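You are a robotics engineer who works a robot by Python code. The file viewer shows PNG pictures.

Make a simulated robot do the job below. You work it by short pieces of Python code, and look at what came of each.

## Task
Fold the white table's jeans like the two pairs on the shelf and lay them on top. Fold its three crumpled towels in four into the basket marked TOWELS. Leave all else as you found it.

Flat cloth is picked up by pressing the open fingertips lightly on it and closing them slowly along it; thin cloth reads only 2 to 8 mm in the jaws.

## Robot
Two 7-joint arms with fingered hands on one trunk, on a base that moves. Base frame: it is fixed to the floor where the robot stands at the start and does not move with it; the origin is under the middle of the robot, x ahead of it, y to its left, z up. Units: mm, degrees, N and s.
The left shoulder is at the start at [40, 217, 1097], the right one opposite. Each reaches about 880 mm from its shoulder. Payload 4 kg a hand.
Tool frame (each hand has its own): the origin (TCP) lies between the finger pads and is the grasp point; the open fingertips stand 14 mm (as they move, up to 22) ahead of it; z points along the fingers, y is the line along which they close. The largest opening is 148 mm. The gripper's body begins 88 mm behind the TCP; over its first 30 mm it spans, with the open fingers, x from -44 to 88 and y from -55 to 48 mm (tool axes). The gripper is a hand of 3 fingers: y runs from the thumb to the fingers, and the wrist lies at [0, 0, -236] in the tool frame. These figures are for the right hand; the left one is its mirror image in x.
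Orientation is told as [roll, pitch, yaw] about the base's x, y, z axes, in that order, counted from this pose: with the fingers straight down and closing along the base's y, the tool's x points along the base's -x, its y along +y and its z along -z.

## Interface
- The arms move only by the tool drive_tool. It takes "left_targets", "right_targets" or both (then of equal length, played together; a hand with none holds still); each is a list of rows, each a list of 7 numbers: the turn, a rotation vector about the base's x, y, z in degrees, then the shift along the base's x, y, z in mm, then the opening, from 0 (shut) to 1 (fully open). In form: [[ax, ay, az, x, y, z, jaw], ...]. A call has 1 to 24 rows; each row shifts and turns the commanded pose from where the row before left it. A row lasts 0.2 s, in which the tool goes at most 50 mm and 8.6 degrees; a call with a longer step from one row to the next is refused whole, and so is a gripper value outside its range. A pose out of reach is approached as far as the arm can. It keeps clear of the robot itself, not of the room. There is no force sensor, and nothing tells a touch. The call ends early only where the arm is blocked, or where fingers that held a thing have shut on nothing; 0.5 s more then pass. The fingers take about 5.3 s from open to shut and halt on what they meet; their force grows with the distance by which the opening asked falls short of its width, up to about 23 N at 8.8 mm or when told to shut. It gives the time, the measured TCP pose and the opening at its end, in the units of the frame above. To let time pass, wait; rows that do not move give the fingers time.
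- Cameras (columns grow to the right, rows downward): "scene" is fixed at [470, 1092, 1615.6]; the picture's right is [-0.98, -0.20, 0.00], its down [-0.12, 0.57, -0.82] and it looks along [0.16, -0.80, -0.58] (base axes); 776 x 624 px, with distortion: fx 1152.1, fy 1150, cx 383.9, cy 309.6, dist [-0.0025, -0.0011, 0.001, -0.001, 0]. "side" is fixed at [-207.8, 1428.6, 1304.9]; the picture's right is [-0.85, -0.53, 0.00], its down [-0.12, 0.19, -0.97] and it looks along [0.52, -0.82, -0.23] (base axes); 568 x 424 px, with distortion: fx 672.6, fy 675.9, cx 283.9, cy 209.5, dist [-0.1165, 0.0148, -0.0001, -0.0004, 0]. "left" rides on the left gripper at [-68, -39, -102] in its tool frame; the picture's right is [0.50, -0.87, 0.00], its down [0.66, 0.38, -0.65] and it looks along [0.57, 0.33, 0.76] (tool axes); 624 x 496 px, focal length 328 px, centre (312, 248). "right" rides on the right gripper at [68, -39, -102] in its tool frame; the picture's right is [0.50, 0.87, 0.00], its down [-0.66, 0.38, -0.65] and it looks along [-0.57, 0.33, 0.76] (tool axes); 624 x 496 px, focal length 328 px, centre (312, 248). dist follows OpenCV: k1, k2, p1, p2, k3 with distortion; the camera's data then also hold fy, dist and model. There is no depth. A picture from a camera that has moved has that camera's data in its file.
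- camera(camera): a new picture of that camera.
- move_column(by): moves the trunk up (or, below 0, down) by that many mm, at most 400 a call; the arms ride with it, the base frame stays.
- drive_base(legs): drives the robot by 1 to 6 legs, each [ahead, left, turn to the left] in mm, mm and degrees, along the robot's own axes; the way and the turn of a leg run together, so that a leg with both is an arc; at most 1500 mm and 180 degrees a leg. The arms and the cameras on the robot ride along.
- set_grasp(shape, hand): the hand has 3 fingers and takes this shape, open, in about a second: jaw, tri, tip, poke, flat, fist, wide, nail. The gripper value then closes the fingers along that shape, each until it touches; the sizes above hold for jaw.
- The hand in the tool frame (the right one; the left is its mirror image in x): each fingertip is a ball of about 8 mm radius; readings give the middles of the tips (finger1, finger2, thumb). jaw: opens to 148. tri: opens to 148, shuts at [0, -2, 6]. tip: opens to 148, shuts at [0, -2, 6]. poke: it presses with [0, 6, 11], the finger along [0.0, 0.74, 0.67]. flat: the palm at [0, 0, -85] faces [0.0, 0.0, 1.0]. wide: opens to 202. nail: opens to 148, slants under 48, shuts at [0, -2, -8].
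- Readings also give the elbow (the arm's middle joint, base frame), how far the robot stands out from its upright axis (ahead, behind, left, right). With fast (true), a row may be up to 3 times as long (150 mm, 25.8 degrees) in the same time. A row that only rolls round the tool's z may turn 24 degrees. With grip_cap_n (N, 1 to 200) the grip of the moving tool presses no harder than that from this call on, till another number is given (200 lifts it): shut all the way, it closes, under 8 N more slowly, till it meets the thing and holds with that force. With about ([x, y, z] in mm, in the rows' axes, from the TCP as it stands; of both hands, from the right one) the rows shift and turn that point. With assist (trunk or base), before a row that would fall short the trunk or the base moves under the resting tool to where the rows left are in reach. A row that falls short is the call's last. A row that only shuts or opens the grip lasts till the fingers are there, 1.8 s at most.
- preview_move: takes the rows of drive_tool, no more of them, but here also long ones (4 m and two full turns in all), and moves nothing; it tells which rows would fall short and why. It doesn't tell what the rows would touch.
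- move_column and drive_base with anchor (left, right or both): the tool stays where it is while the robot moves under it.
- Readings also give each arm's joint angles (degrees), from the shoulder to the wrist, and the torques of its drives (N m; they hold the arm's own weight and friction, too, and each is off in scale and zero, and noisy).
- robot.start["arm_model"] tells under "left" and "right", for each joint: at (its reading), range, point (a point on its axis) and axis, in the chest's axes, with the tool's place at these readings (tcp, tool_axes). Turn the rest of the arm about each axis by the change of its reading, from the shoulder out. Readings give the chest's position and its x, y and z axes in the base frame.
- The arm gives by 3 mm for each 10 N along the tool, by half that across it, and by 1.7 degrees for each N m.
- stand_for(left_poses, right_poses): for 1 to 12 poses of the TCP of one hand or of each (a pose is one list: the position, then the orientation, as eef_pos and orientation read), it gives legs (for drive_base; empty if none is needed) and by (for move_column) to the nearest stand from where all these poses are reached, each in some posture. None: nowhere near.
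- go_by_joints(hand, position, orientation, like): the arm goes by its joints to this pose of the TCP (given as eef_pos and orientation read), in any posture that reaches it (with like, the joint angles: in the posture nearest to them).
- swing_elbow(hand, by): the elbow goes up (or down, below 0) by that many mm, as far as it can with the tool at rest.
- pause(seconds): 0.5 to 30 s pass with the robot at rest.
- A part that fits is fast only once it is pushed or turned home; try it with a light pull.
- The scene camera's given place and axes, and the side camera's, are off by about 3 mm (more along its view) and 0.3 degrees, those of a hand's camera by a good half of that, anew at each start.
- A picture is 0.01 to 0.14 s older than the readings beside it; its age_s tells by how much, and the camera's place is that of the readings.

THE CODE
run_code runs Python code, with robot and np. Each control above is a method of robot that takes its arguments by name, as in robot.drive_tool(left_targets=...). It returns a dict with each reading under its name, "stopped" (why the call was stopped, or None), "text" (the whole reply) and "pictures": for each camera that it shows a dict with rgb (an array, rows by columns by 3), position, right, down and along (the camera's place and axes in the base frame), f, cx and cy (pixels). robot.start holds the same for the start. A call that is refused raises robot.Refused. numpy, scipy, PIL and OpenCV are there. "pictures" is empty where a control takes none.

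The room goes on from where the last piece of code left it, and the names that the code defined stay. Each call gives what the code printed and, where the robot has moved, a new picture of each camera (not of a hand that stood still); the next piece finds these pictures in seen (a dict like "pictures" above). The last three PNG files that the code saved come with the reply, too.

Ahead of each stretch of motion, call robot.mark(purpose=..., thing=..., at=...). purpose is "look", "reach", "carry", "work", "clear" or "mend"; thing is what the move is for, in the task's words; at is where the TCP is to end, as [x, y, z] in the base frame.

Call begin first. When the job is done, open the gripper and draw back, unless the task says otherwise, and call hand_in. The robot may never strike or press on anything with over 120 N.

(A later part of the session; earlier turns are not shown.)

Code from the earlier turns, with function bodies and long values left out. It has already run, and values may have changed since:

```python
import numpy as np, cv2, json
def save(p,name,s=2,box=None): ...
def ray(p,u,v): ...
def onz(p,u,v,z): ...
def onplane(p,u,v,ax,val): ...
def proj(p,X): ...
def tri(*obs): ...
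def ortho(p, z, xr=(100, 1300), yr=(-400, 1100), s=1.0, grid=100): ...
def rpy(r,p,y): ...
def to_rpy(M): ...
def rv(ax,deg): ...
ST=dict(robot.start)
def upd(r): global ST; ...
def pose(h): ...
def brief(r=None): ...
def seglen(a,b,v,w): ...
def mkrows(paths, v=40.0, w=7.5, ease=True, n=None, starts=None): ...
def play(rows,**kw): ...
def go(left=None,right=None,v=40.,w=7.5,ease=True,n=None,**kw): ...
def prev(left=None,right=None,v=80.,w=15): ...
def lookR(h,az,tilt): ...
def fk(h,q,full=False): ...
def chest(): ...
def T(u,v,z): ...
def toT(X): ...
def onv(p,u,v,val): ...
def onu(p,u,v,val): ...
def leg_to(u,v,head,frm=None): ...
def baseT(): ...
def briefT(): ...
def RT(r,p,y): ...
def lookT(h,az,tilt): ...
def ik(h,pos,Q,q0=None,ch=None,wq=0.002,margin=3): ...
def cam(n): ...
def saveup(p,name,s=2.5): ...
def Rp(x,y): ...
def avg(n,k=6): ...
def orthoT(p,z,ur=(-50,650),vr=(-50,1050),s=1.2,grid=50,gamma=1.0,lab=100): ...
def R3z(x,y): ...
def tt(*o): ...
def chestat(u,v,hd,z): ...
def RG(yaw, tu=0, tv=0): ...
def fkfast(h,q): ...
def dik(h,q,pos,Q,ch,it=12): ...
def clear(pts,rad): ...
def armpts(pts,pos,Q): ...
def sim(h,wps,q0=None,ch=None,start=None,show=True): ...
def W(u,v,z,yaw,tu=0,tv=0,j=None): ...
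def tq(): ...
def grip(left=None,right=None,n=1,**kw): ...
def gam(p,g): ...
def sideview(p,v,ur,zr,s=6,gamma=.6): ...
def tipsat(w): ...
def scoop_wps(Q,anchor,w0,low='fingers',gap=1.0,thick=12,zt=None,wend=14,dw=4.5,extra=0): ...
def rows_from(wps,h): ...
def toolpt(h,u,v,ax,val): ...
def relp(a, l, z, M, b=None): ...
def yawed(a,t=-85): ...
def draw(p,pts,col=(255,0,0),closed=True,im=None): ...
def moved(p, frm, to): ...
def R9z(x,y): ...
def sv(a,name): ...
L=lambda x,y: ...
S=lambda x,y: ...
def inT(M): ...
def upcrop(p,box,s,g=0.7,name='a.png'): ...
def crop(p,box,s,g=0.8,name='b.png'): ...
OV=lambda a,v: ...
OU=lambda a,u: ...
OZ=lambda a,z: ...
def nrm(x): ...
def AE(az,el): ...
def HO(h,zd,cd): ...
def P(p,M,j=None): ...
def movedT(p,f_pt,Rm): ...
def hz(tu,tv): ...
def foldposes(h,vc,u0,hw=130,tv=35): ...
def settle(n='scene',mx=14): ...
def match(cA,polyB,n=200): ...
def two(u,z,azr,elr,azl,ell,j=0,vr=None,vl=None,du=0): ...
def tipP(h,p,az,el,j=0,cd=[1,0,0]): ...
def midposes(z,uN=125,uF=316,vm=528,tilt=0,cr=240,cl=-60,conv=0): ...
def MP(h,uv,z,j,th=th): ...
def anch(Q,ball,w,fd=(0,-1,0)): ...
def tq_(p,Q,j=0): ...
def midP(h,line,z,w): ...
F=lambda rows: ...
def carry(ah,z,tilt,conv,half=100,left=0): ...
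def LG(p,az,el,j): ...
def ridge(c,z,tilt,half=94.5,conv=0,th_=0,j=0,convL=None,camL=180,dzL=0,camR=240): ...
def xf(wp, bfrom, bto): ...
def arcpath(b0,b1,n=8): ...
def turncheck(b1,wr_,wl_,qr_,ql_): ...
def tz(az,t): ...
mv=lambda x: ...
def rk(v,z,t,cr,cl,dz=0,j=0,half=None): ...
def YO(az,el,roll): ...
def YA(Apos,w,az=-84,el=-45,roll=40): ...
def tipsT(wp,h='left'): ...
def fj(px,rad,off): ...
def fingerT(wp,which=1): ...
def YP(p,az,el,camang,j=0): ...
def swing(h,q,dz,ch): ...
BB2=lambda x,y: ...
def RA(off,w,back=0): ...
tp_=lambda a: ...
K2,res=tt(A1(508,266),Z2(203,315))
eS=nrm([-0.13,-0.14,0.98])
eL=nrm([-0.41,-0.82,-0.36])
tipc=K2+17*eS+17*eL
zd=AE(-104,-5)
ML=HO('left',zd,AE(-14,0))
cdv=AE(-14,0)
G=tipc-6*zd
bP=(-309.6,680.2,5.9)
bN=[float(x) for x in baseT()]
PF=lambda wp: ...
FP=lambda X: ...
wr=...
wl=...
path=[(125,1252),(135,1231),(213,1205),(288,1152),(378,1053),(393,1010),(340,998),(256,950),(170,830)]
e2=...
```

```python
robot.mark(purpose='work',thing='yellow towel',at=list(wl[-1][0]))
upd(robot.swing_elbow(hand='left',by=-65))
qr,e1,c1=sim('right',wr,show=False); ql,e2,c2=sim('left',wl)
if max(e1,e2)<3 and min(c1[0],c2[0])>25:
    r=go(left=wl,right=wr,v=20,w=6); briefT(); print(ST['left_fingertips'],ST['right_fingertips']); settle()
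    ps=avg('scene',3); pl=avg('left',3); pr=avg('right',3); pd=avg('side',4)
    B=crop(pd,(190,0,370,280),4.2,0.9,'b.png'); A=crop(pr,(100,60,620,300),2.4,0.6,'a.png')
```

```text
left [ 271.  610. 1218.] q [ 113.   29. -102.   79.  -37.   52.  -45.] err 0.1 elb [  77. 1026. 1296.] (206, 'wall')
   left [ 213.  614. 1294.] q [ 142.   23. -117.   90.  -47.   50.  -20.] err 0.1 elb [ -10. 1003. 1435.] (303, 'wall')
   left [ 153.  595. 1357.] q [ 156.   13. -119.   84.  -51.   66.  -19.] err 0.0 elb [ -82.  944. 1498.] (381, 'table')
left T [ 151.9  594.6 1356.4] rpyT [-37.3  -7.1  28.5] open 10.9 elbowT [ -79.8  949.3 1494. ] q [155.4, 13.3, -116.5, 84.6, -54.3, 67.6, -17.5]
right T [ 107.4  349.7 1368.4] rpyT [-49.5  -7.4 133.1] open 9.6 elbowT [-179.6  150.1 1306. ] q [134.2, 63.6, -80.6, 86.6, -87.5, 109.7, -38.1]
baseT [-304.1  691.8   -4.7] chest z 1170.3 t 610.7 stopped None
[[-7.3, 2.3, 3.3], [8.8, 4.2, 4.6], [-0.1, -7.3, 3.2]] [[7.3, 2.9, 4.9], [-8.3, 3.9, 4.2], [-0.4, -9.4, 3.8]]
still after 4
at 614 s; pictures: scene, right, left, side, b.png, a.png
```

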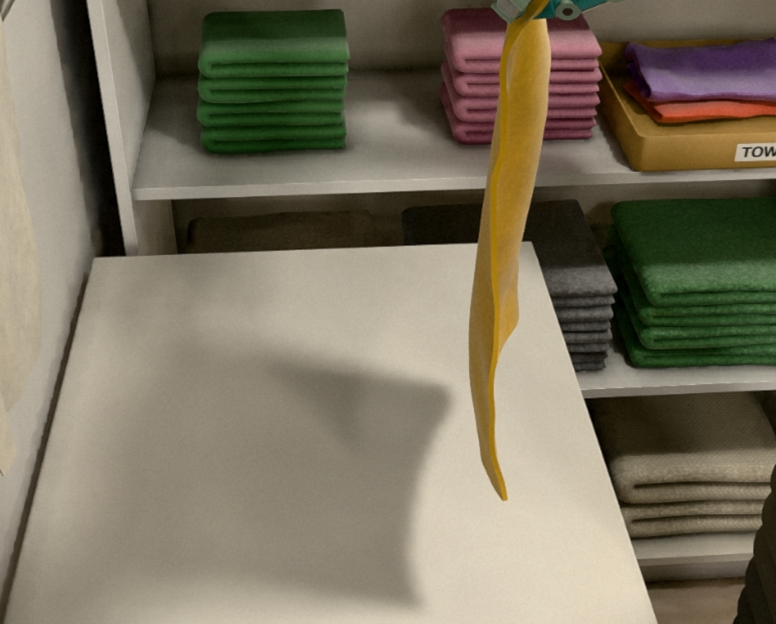

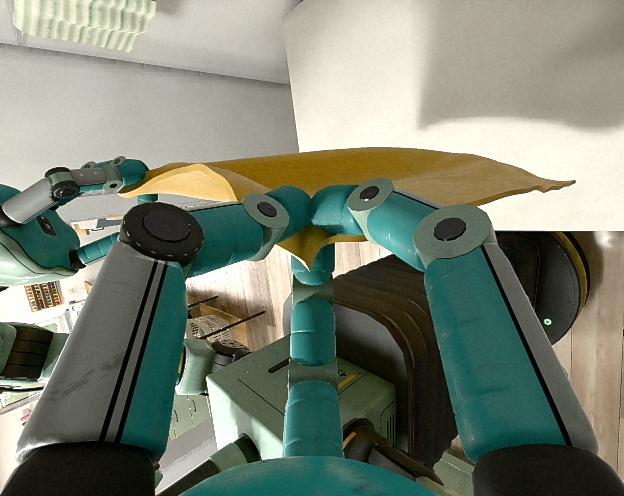

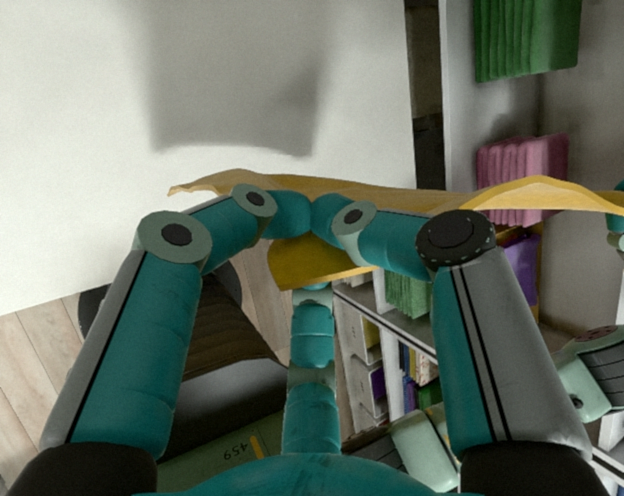

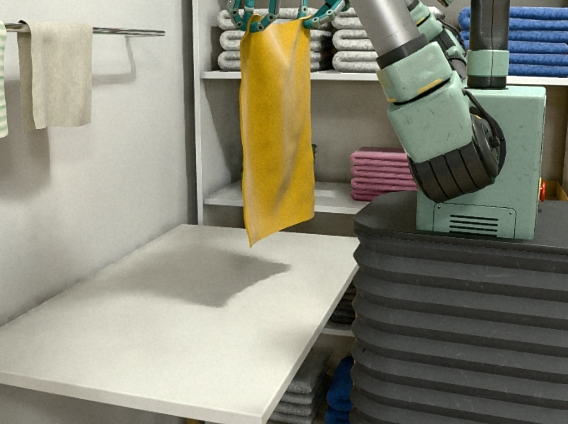

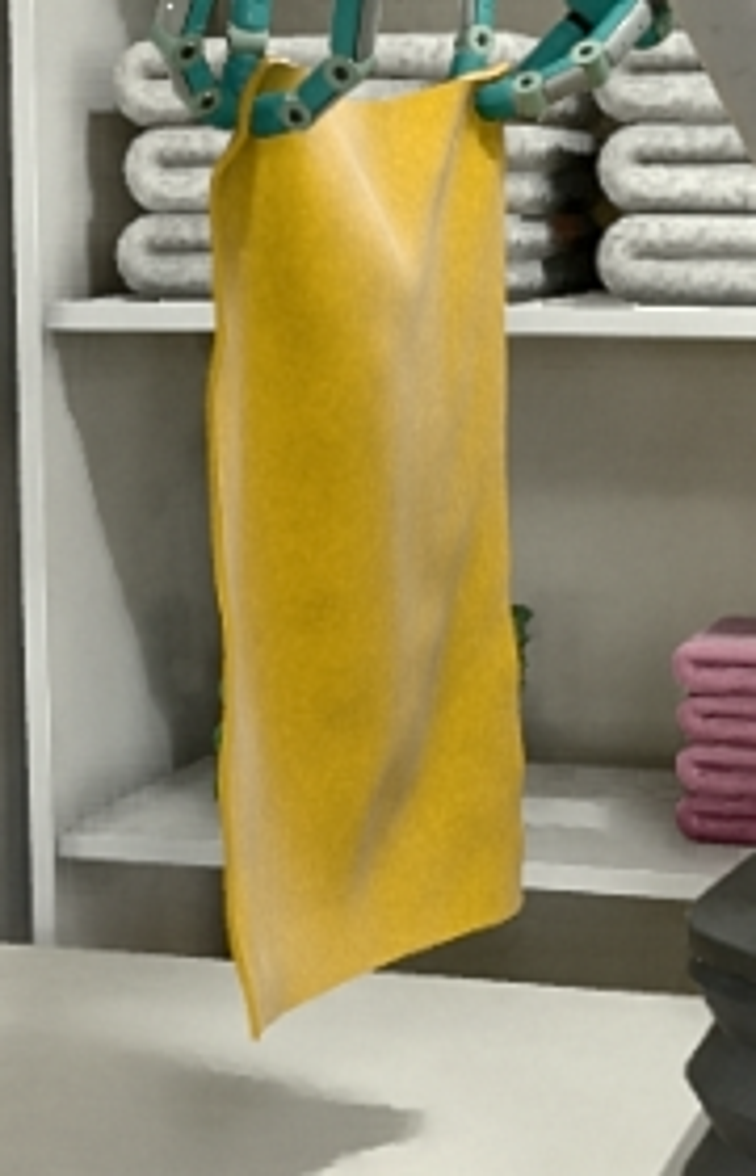

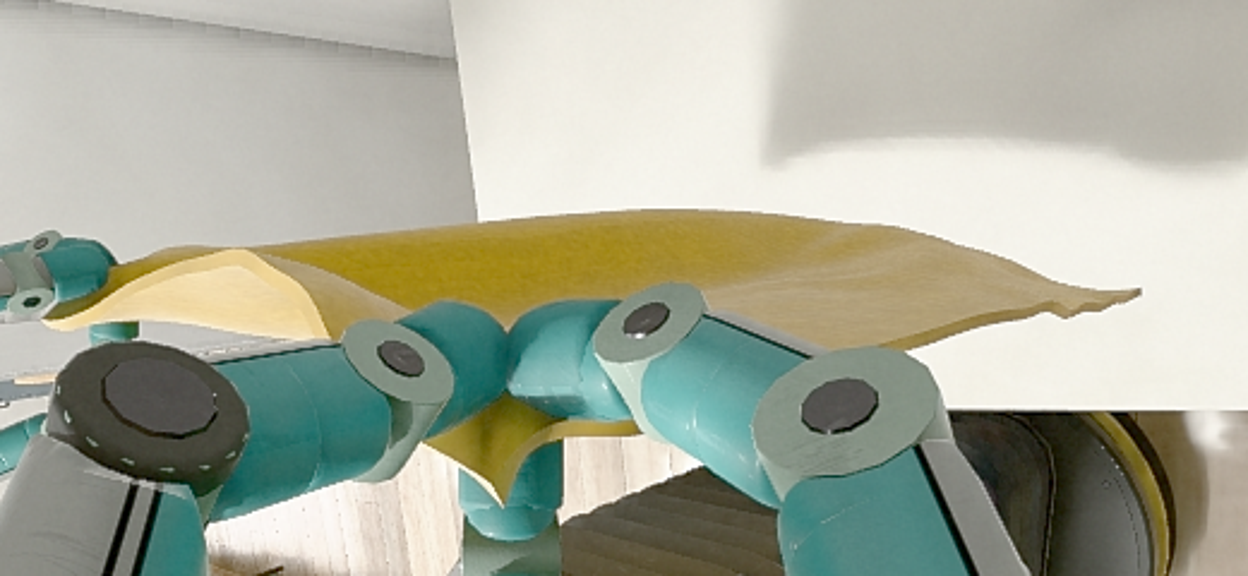

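```python
XL,r1=tt((ps,504,499),B(255,1040),(pl,168,193)); print('BL',XL,r1,FP(XL))
XR,r2=tt(B(522,908),A(1140,291)); print('BR',XR,r2,FP(XR),np.linalg.norm(XL-XR))
Xb,r3=tt(A(245,255),(pl,540,180)); print('bulge',Xb,r3,FP(Xb))
print(FP(tp_(pose('left'))),FP(tp_(pose('right'))))
print('corners', FP(tt(B(268,60),(pl,280,288))[0]), FP(tt(B(508,63),A(503,508))[0]))
```

```text
BL [142.2 618.4 936.8] [2.8, 1.2, 2.6] [142.7 690.2 936.8]
BR [ 87.1 332.6 934.8] [0.3, 0.3] [141.1 399.1 934.8] 291.093335547209
bulge [ 142.8  450.  1359.4] [1.2, 1.2] [ 174.3  524.8 1359.4]
[ 159.3  666.1 1351.7] [ 160.2  423.7 1364.5]
corners [ 136.6  686.3 1370.3] [ 150.   404.  1384.3]
at 614 s; pictures: none, as the robot has not moved
```

```python
path=[(130,1250),(136,1228),(213,1201),(288,1148),(376,1050),(388,1006)]
wr=[PF(tipP('right',(u,419.5,z),a,e)) for (u,z),a,e in zip(path,[60,60,60,60,58,58],[-40,-40,-41,-42,-42,-42])]
wl=[PF(tipP('left',(u,670,z-13),a,e)) for (u,z),a,e in zip(path,[-42,-42,-42,-41,-40,-40],[-53,-53,-54,-55,-55,-55])]
ch=chestat(*bN,ST['chest position'][2]-98)
qr,e1,c1=sim('right',wr,ch=ch); ql,e2,c2=sim('left',wl,ch=ch)
if max(e1,e2)<3 and min(c1[0],c2[0])>30:
    robot.mark(purpose='work',thing='yellow towel',at=list(wl[-1][0]))
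    upd(robot.move_column(by=-98))
    r=go(left=wl,right=wr,v=20,w=6); briefT()
    ps=avg('scene',3); pl=avg('left',3); pr=avg('right',3); pd=avg('side',3)
    sv(orthoT(pl,803,(20,460),(260,700),2.2,50),'a.png'); sv(orthoT(pr,803,(20,460),(260,700),2.2,50),'b.png'); sv(orthoT(ps,803,(20,460),(260,700),2.2,50),'c.png')
```

```text
right [  77.  351. 1254.] q [133.  68. -80.  94. -86. 108. -35.] err 0.0 elb [-200.  136. 1190.] (115, 'up1')
   right [  83.  350. 1232.] q [131.  70. -80.  97. -85. 104. -34.] err 0.0 elb [-203.  130. 1176.] (113, 'up1')
   right [ 159.  336. 1205.] q [124.  64. -83.  86. -86. 100. -42.] err 0.0 elb [-164.  144. 1180.] (116, 'up1')
   right [ 232.  322. 1152.] q [116.  59. -85.  75. -85.  94. -50.] err 0.0 elb [-121.  159. 1169.] (128, 'up1')
   right [ 319.  306. 1054.] q [103.  52. -86.  61. -82.  84. -60.] err 0.0 elb [ -67.  184. 1131.] (148, 'up1')
   right [ 331.  304. 1010.] q [ 98.  51. -85.  60. -80.  79. -62.] err 0.0 elb [ -61.  186. 1110.] (165, 'up1')
   left [ 124.  604. 1242.] q [ 157.   15. -117.   92.  -54.   64.  -14.] err 0.0 elb [ -92.  962. 1398.] (307, 'table')
   left [ 130.  603. 1220.] q [ 155.   16. -118.   95.  -55.   60.  -11.] err 0.0 elb [ -85.  963. 1394.] (307, 'table')
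   left [ 205.  588. 1193.] q [ 146.   11. -120.   82.  -56.   62.  -19.] err 0.0 elb [ -33.  931. 1367.] (307, 'table')
   left [ 279.  575. 1140.] q [ 135.    6. -122.   70.  -58.   61.  -26.] err 0.0 elb [  17.  895. 1323.] (307, 'table')
   left [ 366.  558. 1042.] q [ 119.   -0. -123.   52.  -59.   59.  -35.] err 0.0 elb [  72.  850. 1238.] (233, 'wall')
   left [377. 556. 998.] q [ 115.   -1. -124.   52.  -60.   55.  -35.] err 0.0 elb [  83.  846. 1211.] (221, 'wall')
left T [378.  556.1 996.8] rpyT [-34.2  -8.   27.9] open 10.9 elbowT [  88.4  859.4 1215. ] q [115.0, 1.4, -120.9, 55.9, -66.2, 54.3, -29.5]
right T [ 331.4  303.1 1008.8] rpyT [-47.5  -5.5 132.6] open 9.6 elbowT [ -64.8  182.8 1112. ] q [98.3, 52.4, -85.1, 62.2, -80.5, 79.4, -61.1]
baseT [-304.2  691.8   -4.7] chest z 1073.4 t 622.0 stopped None
at 623 s; pictures: scene, right, left, side, a.png, b.png, c.png
```

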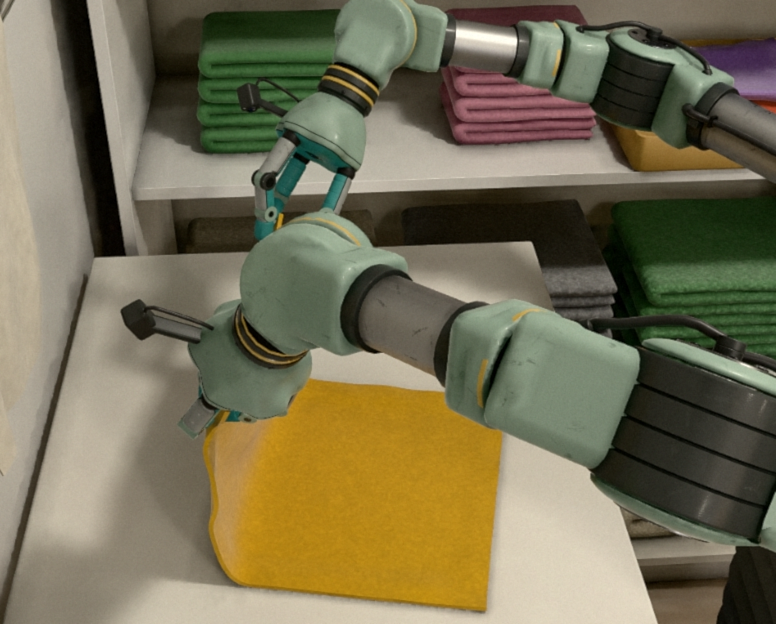

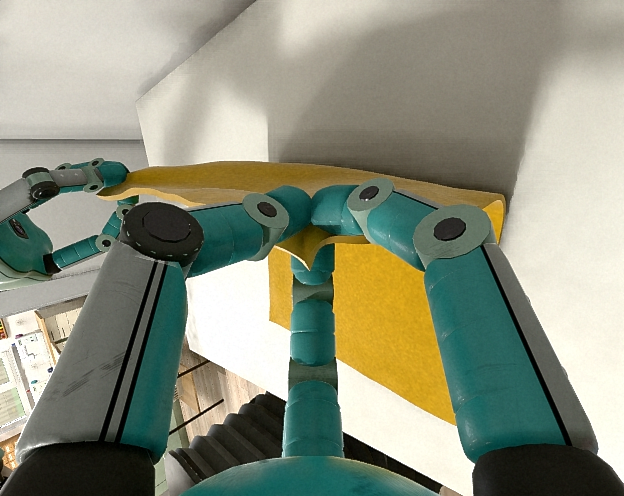

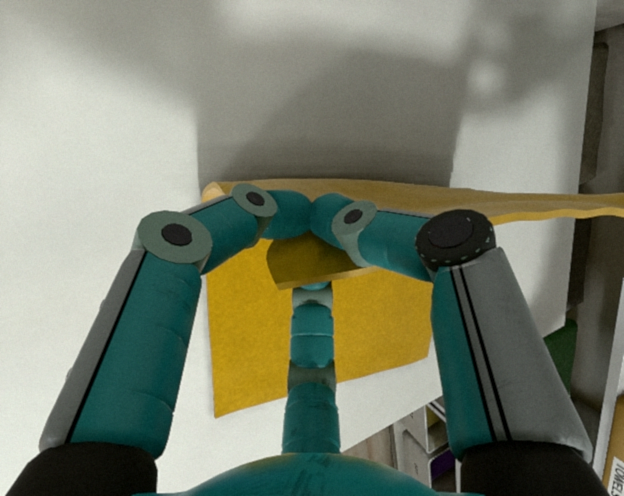

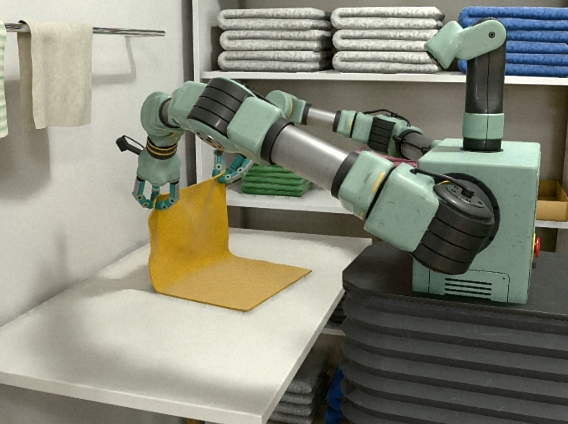

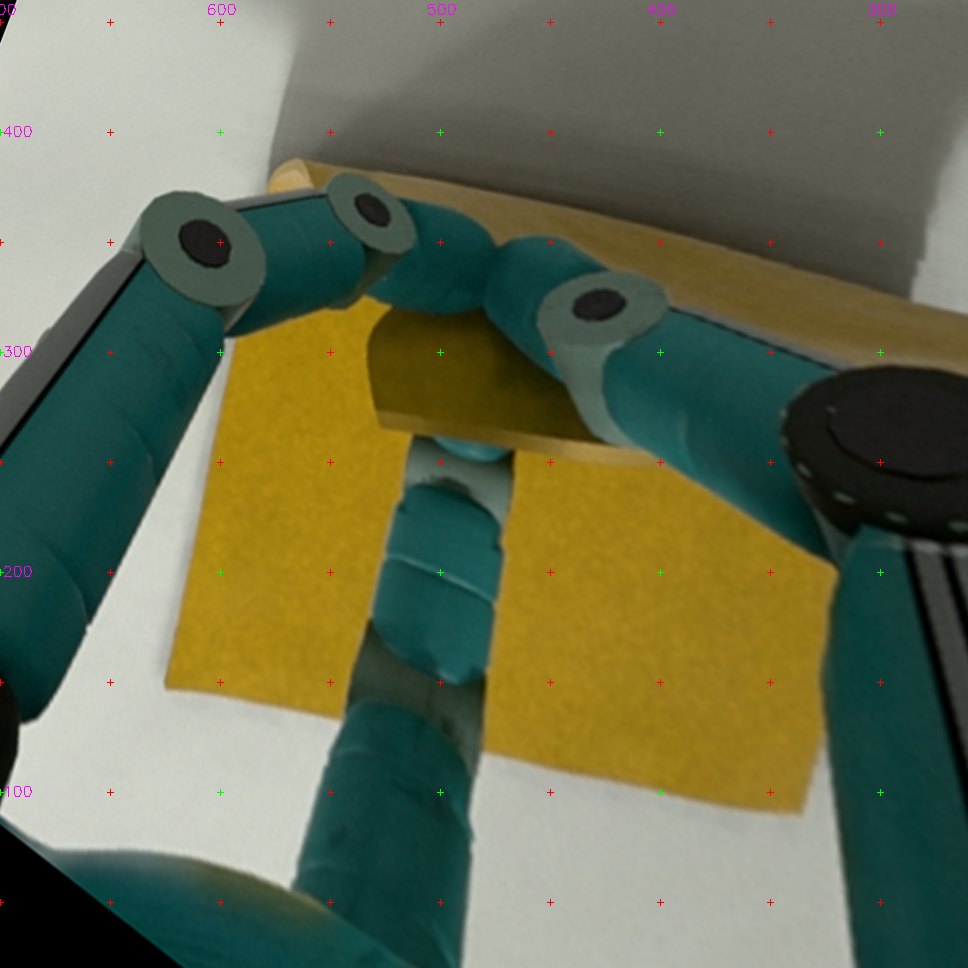

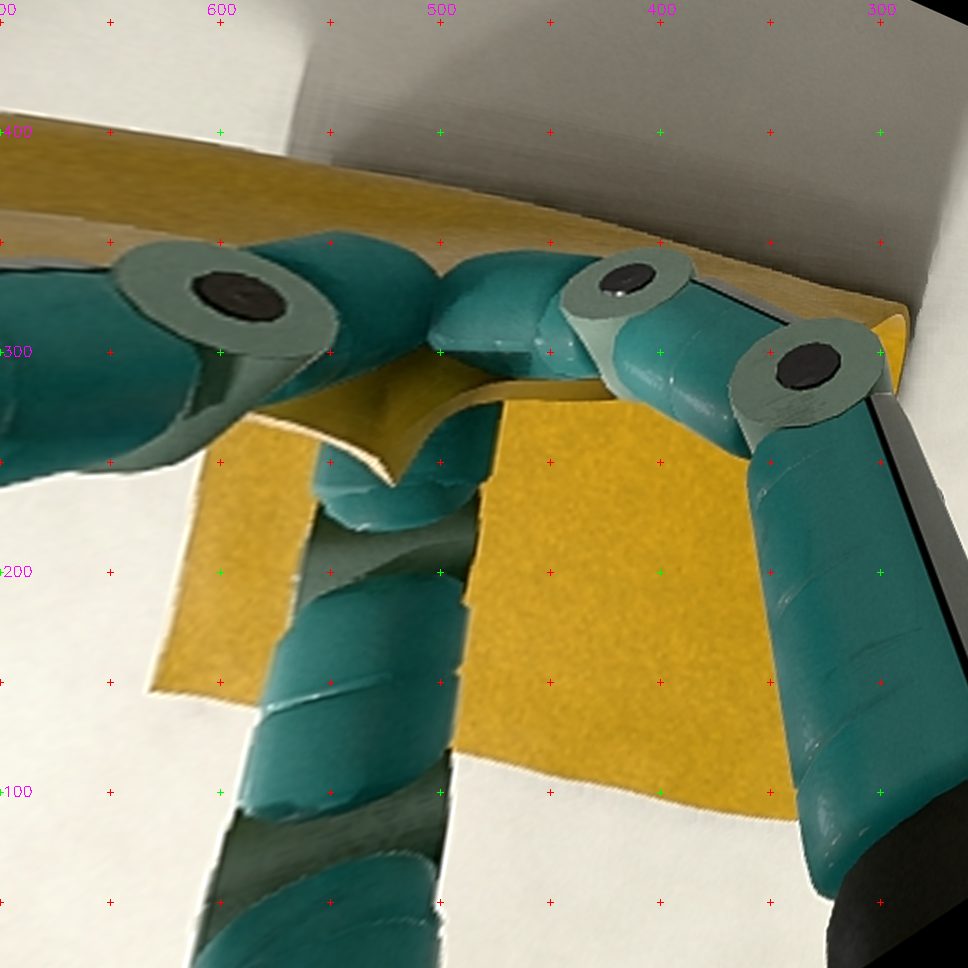

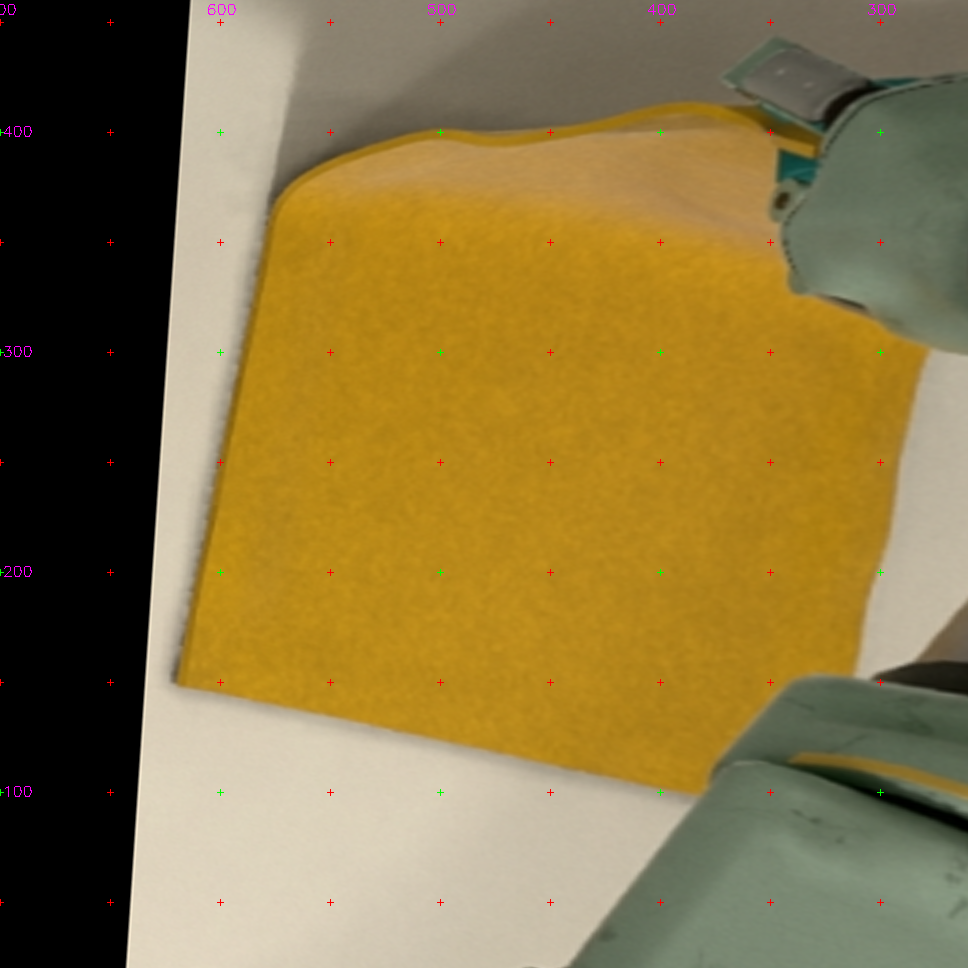

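```python
thY=-11.5; eY=AE(thY,0); fY=AE(thY+90,0); BLc=np.array([147.5,623.5,0]); BRc=np.array([89,335.,0])
def yl(d,z,az,el,c,j=0,ins=19.5): return tipP('left',BLc+d*eY-ins*fY+[0,0,z],az+thY+4,el,j,eY+[0,0,c])
def yr(d,z,az,el,c,j=0,ins=18.5): return tipP('right',BRc+d*eY+ins*fY+[0,0,z],az+thY+4,el,j,eY+[0,0,c])
rel=[(202,996),(118,948),(55,875),(32,840)]
def shr(d,z,k=12.5):
    v_=np.array([d-222,z-805.]); v_*=1-k/np.linalg.norm(v_); return 222+v_[0],805+v_[1]
wl=[yl(*shr(d,z),a,e,c,ins=i) for (d,z),a,e,c,i in zip(rel,[-40,-39,-38,-37],[-55,-53,-51,-50],[0,0.08,0.16,0.25],[21,20,19.5,19])]
wr=[yr(d,z,a,e,c,ins=i) for (d,z),a,e,c,i in zip(rel,[57,55,54,54],[-42,-42,-43,-44],[0,0.05,0.12,0.2],[20,19,18.5,18])]
print([round(np.linalg.norm(tp_(a)-tp_(b_))) for a,b_ in zip(wr,wl)])
qr,e1,c1=sim('right',wr); ql,e2,c2=sim('left',wl)
if max(e1,e2)<3 and min(c1[0],c2[0])>25:
    robot.mark(purpose='work',thing='yellow towel',at=list(wl[-1][0]))
    r=go(left=wl,right=wr,v=20,w=6); briefT()
    ps=avg('scene',3); pl=avg('left',3); pr=avg('right',3)
    sv(orthoT(pl,804,(70,300),(420,680),4,25,lab=50),'a.png'); sv(orthoT(pr,804,(40,300),(280,620),3,25,lab=50),'b.png')
    sv(orthoT(ps,806,(50,420),(250,640),2.6,25,lab=50),'c.png')
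```

```text
[254, 256, 257, 258]
   right [ 288.  311. 1000.] q [ 97.  59. -85.  75. -80.  76. -54.] err 0.0 elb [ -98.  156. 1101.] (168, 'up1')
   right [205. 327. 952.] q [ 91.  73. -85. 101. -83.  63. -42.] err 0.0 elb [-179.  120. 1078.] (153, 'up1')
   right [144. 339. 879.] q [ 83.  82. -89. 115. -86.  49. -38.] err 0.0 elb [-233.  108. 1063.] (117, 'table')
   right [121. 343. 844.] q [ 79.  84. -91. 119. -89.  43. -39.] err 0.0 elb [-246.  107. 1059.] (84, 'table')
   left [340. 565. 988.] q [ 120.    5. -125.   71.  -70.   46.  -17.] err 0.0 elb [  79.  879. 1242.] (243, 'table')
   left [264. 582. 943.] q [ 130.    4. -138.   99.  -86.   21.   23.] err 0.1 elb [  49.  881. 1292.] (195, 'table')
   left [206. 594. 875.] q [ 122.    8. -134.  115. -142.   35.   65.] err 0.1 elb [  76.  902. 1249.] (124, 'table')
   left [184. 599. 842.] q [ 116.    8. -133.  120. -155.   45.   69.] err 0.0 elb [  91.  905. 1218.] (90, 'table')
left T [185.3 598.7 842. ] rpyT [-37.  -16.2  24.9] open 10.9 elbowT [ 100.1  931.9 1190. ] q [111.5, 12.5, -126.2, 120.1, -152.0, 51.2, 56.9]
right T [121.2 343.3 844.1] rpyT [-46.2   0.7 137.1] open 9.6 elbowT [-250.9  109.6 1060. ] q [78.0, 84.3, -89.7, 119.1, -88.7, 42.7, -38.9]
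baseT [-304.2  691.8   -4.7] chest z 1072.8 t 626.7 stopped None
at 627 s; pictures: scene, right, left, side, a.png, b.png, c.png
```

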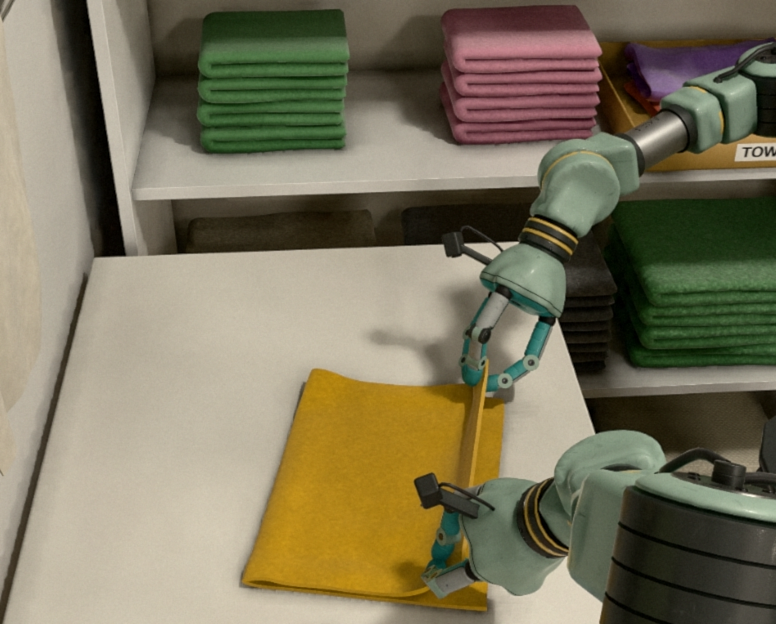

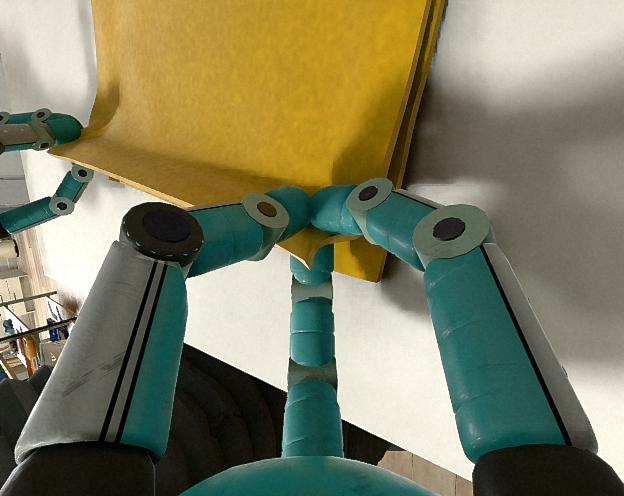

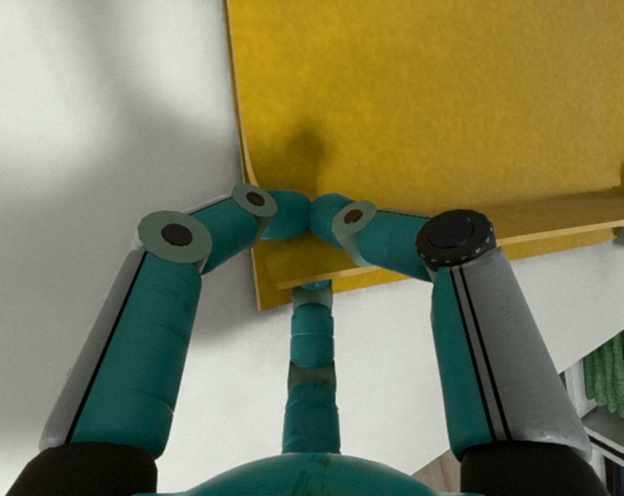

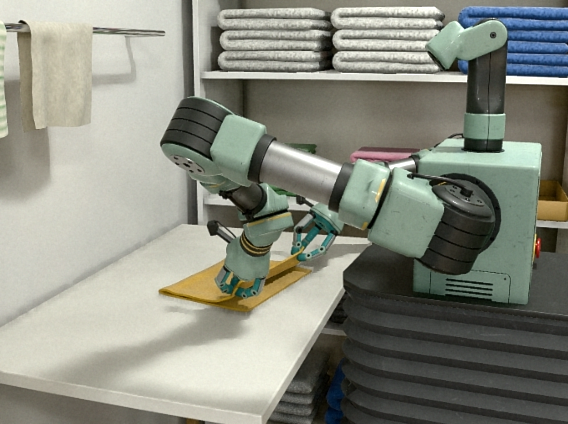

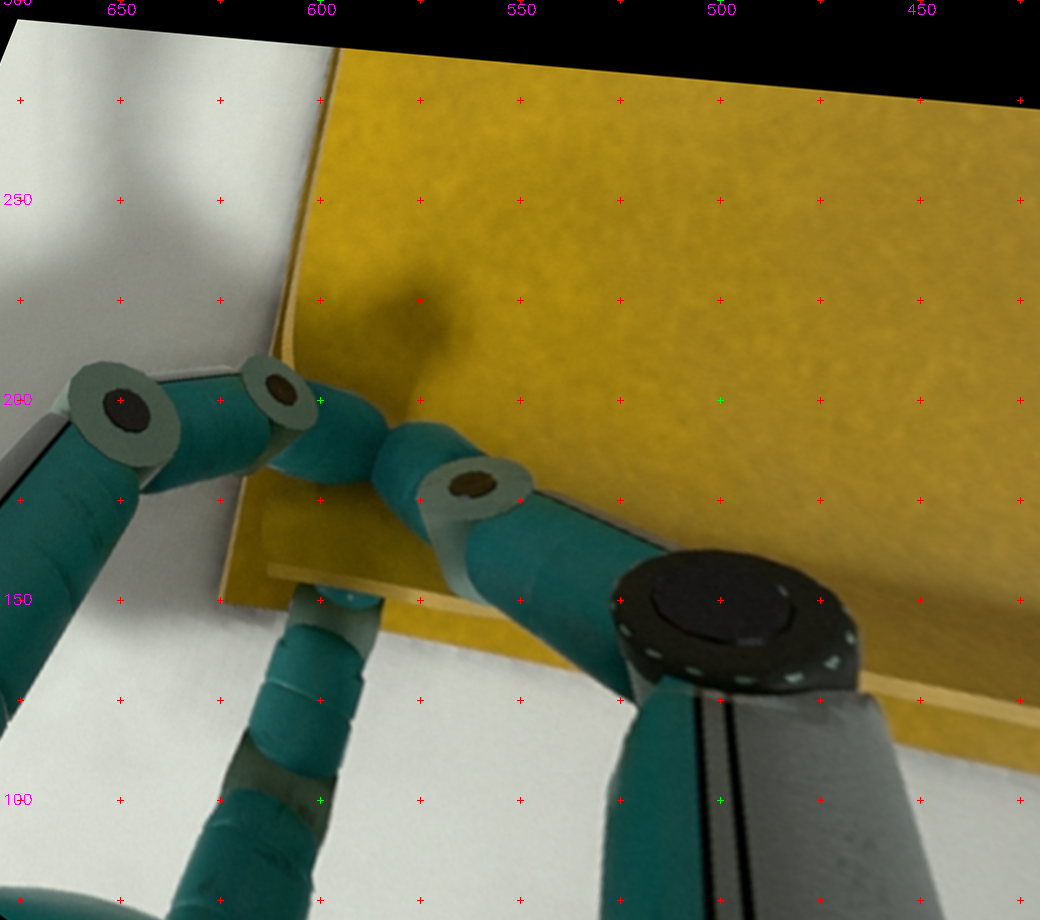

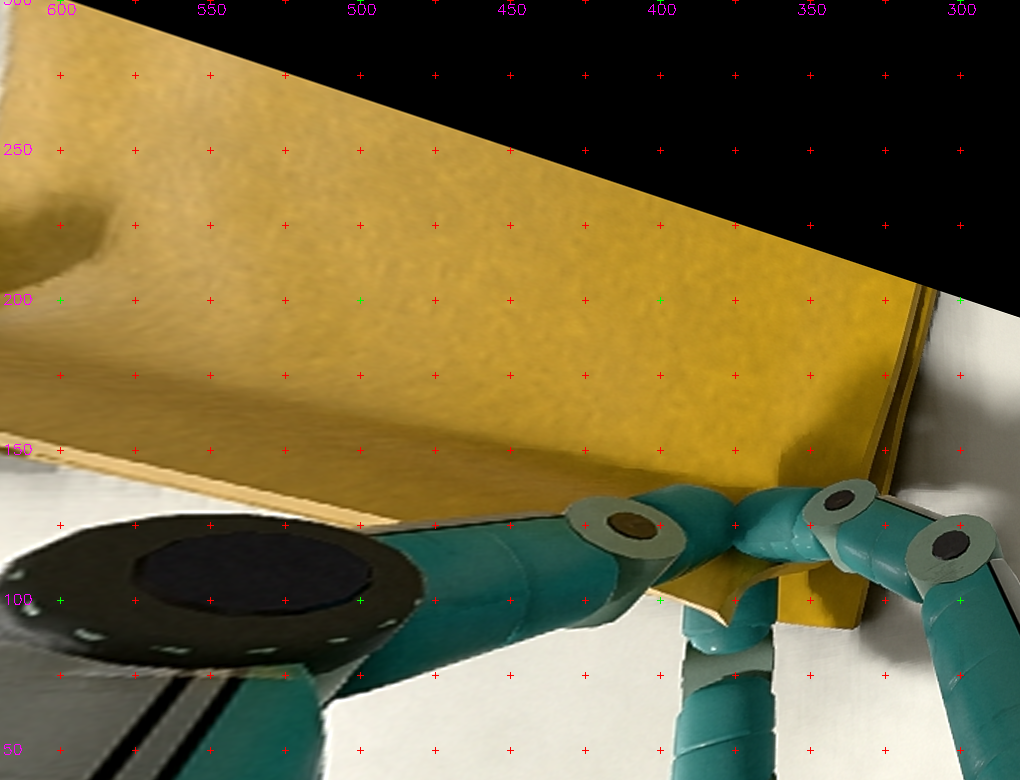

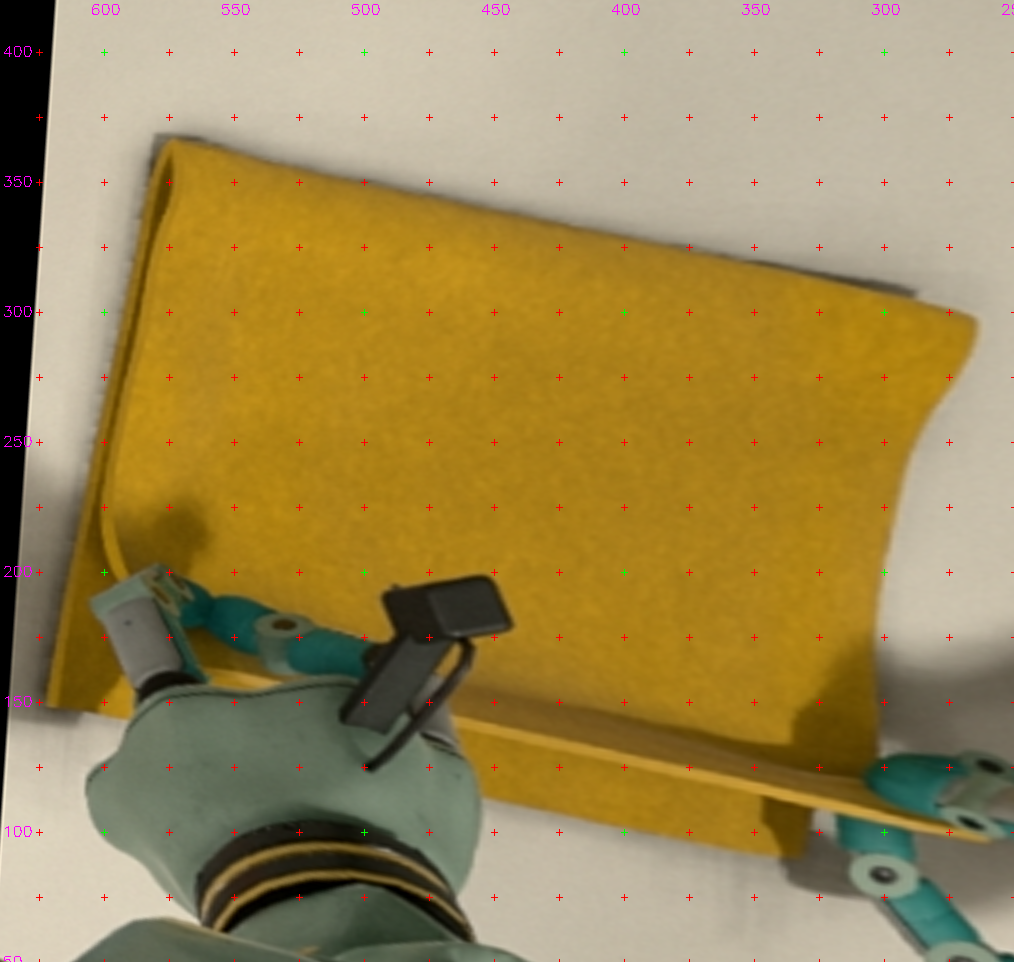

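```python
wl=[yl(32,826,-37,-49,0.35,ins=18)]; wr=[yr(20,827,54,-44,0.27,ins=17)]
qr,e1,c1=sim('right',wr); ql,e2,c2=sim('left',wl)
r=go(left=wl,right=wr,v=6,w=3)
robot.mark(purpose='clear',thing='yellow towel',at=list(T(*(BLc-15*eY+[0,0,870]))))
r=go(left=[yl(31,828,-37,-49,0.35,0.23,17.5)],right=[yr(19,829,54,-44,0.27,0.23,16)],v=2,n=5); briefT()
wl=[yl(4,831,-37,-50,0.35,0.28,10),yl(-15,865,-35,-55,0.3,0.34,2)]
wr=[yr(-2,833,54,-45,0.27,0.28,4),yr(-16,866,54,-50,0.25,0.34,-4)]
qr,e1,c1=sim('right',wr); ql,e2,c2=sim('left',wl)
if max(e1,e2)<3 and min(ST['left_opening'],ST['right_opening'])>25:
    r=go(left=wl,right=wr,v=13,w=5); briefT()
    pr=avg('right',3); pl=avg('left',3); ps=avg('scene',4)
    sv(orthoT(ps,806,(50,420),(250,640),2.6,25,lab=50),'c.png'); sv(orthoT(pl,807,(70,300),(380,680),3.4,25,lab=50),'a.png')
```

```text
right [109. 345. 831.] q [ 76.  85. -91. 120. -90.  40. -41.] err 0.0 elb [-255.  106. 1056.] (71, 'table')
   left [172. 602. 831.] q [ 109.   13. -127.  122. -159.   54.   58.] err 0.0 elb [ 103.  930. 1177.] (77, 'table')
left T [171.3 602.8 832.5] rpyT [-37.6 -17.8  24. ] open 33.6 elbowT [ 105.6  940.7 1167.1] q [107.4, 14.2, -123.9, 123.5, -158.4, 58.1, 54.4]
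right T [107.6 344.  833.2] rpyT [-46.1   2.4 139.1] open 35.2 elbowT [-260.4  109.1 1061. ] q [76.3, 85.7, -90.7, 120.6, -88.6, 40.3, -41.8]
baseT [-304.2  691.8   -4.7] chest z 1073.7 t 629.8 stopped None
   right [ 85. 336. 837.] q [ 77.  89. -91. 123. -89.  42. -42.] err 0.0 elb [-279.  105. 1064.] (78, 'table')
   right [ 70. 331. 871.] q [ 82.  90. -86. 126. -94.  56. -40.] err 0.0 elb [-287.  105. 1070.] (98, 'table')
   left [147. 616. 836.] q [ 108.   15. -124.  128. -160.   61.   55.] err 0.0 elb [ 103.  945. 1172.] (84, 'table')
   left [130. 627. 870.] q [ 117.   15. -123.  130. -145.   58.   52.] err 0.0 elb [  86.  942. 1222.] (104, 'table')
left T [130.2 627.1 869.7] rpyT [-31.3 -16.6  22.6] open 50.2 elbowT [  86.8  943.8 1221. ] q [116.7, 14.4, -122.2, 131.1, -144.9, 59.8, 51.7]
right T [ 69.5 330.8 870.8] rpyT [-39.8   2.5 139.1] open 50.6 elbowT [-292.   107.4 1073. ] q [80.5, 91.0, -84.8, 126.6, -94.5, 56.4, -39.6]
baseT [-304.2  691.8   -4.7] chest z 1073.1 t 631.6 stopped None
at 632 s; pictures: scene, right, left, side, c.png, a.png
```

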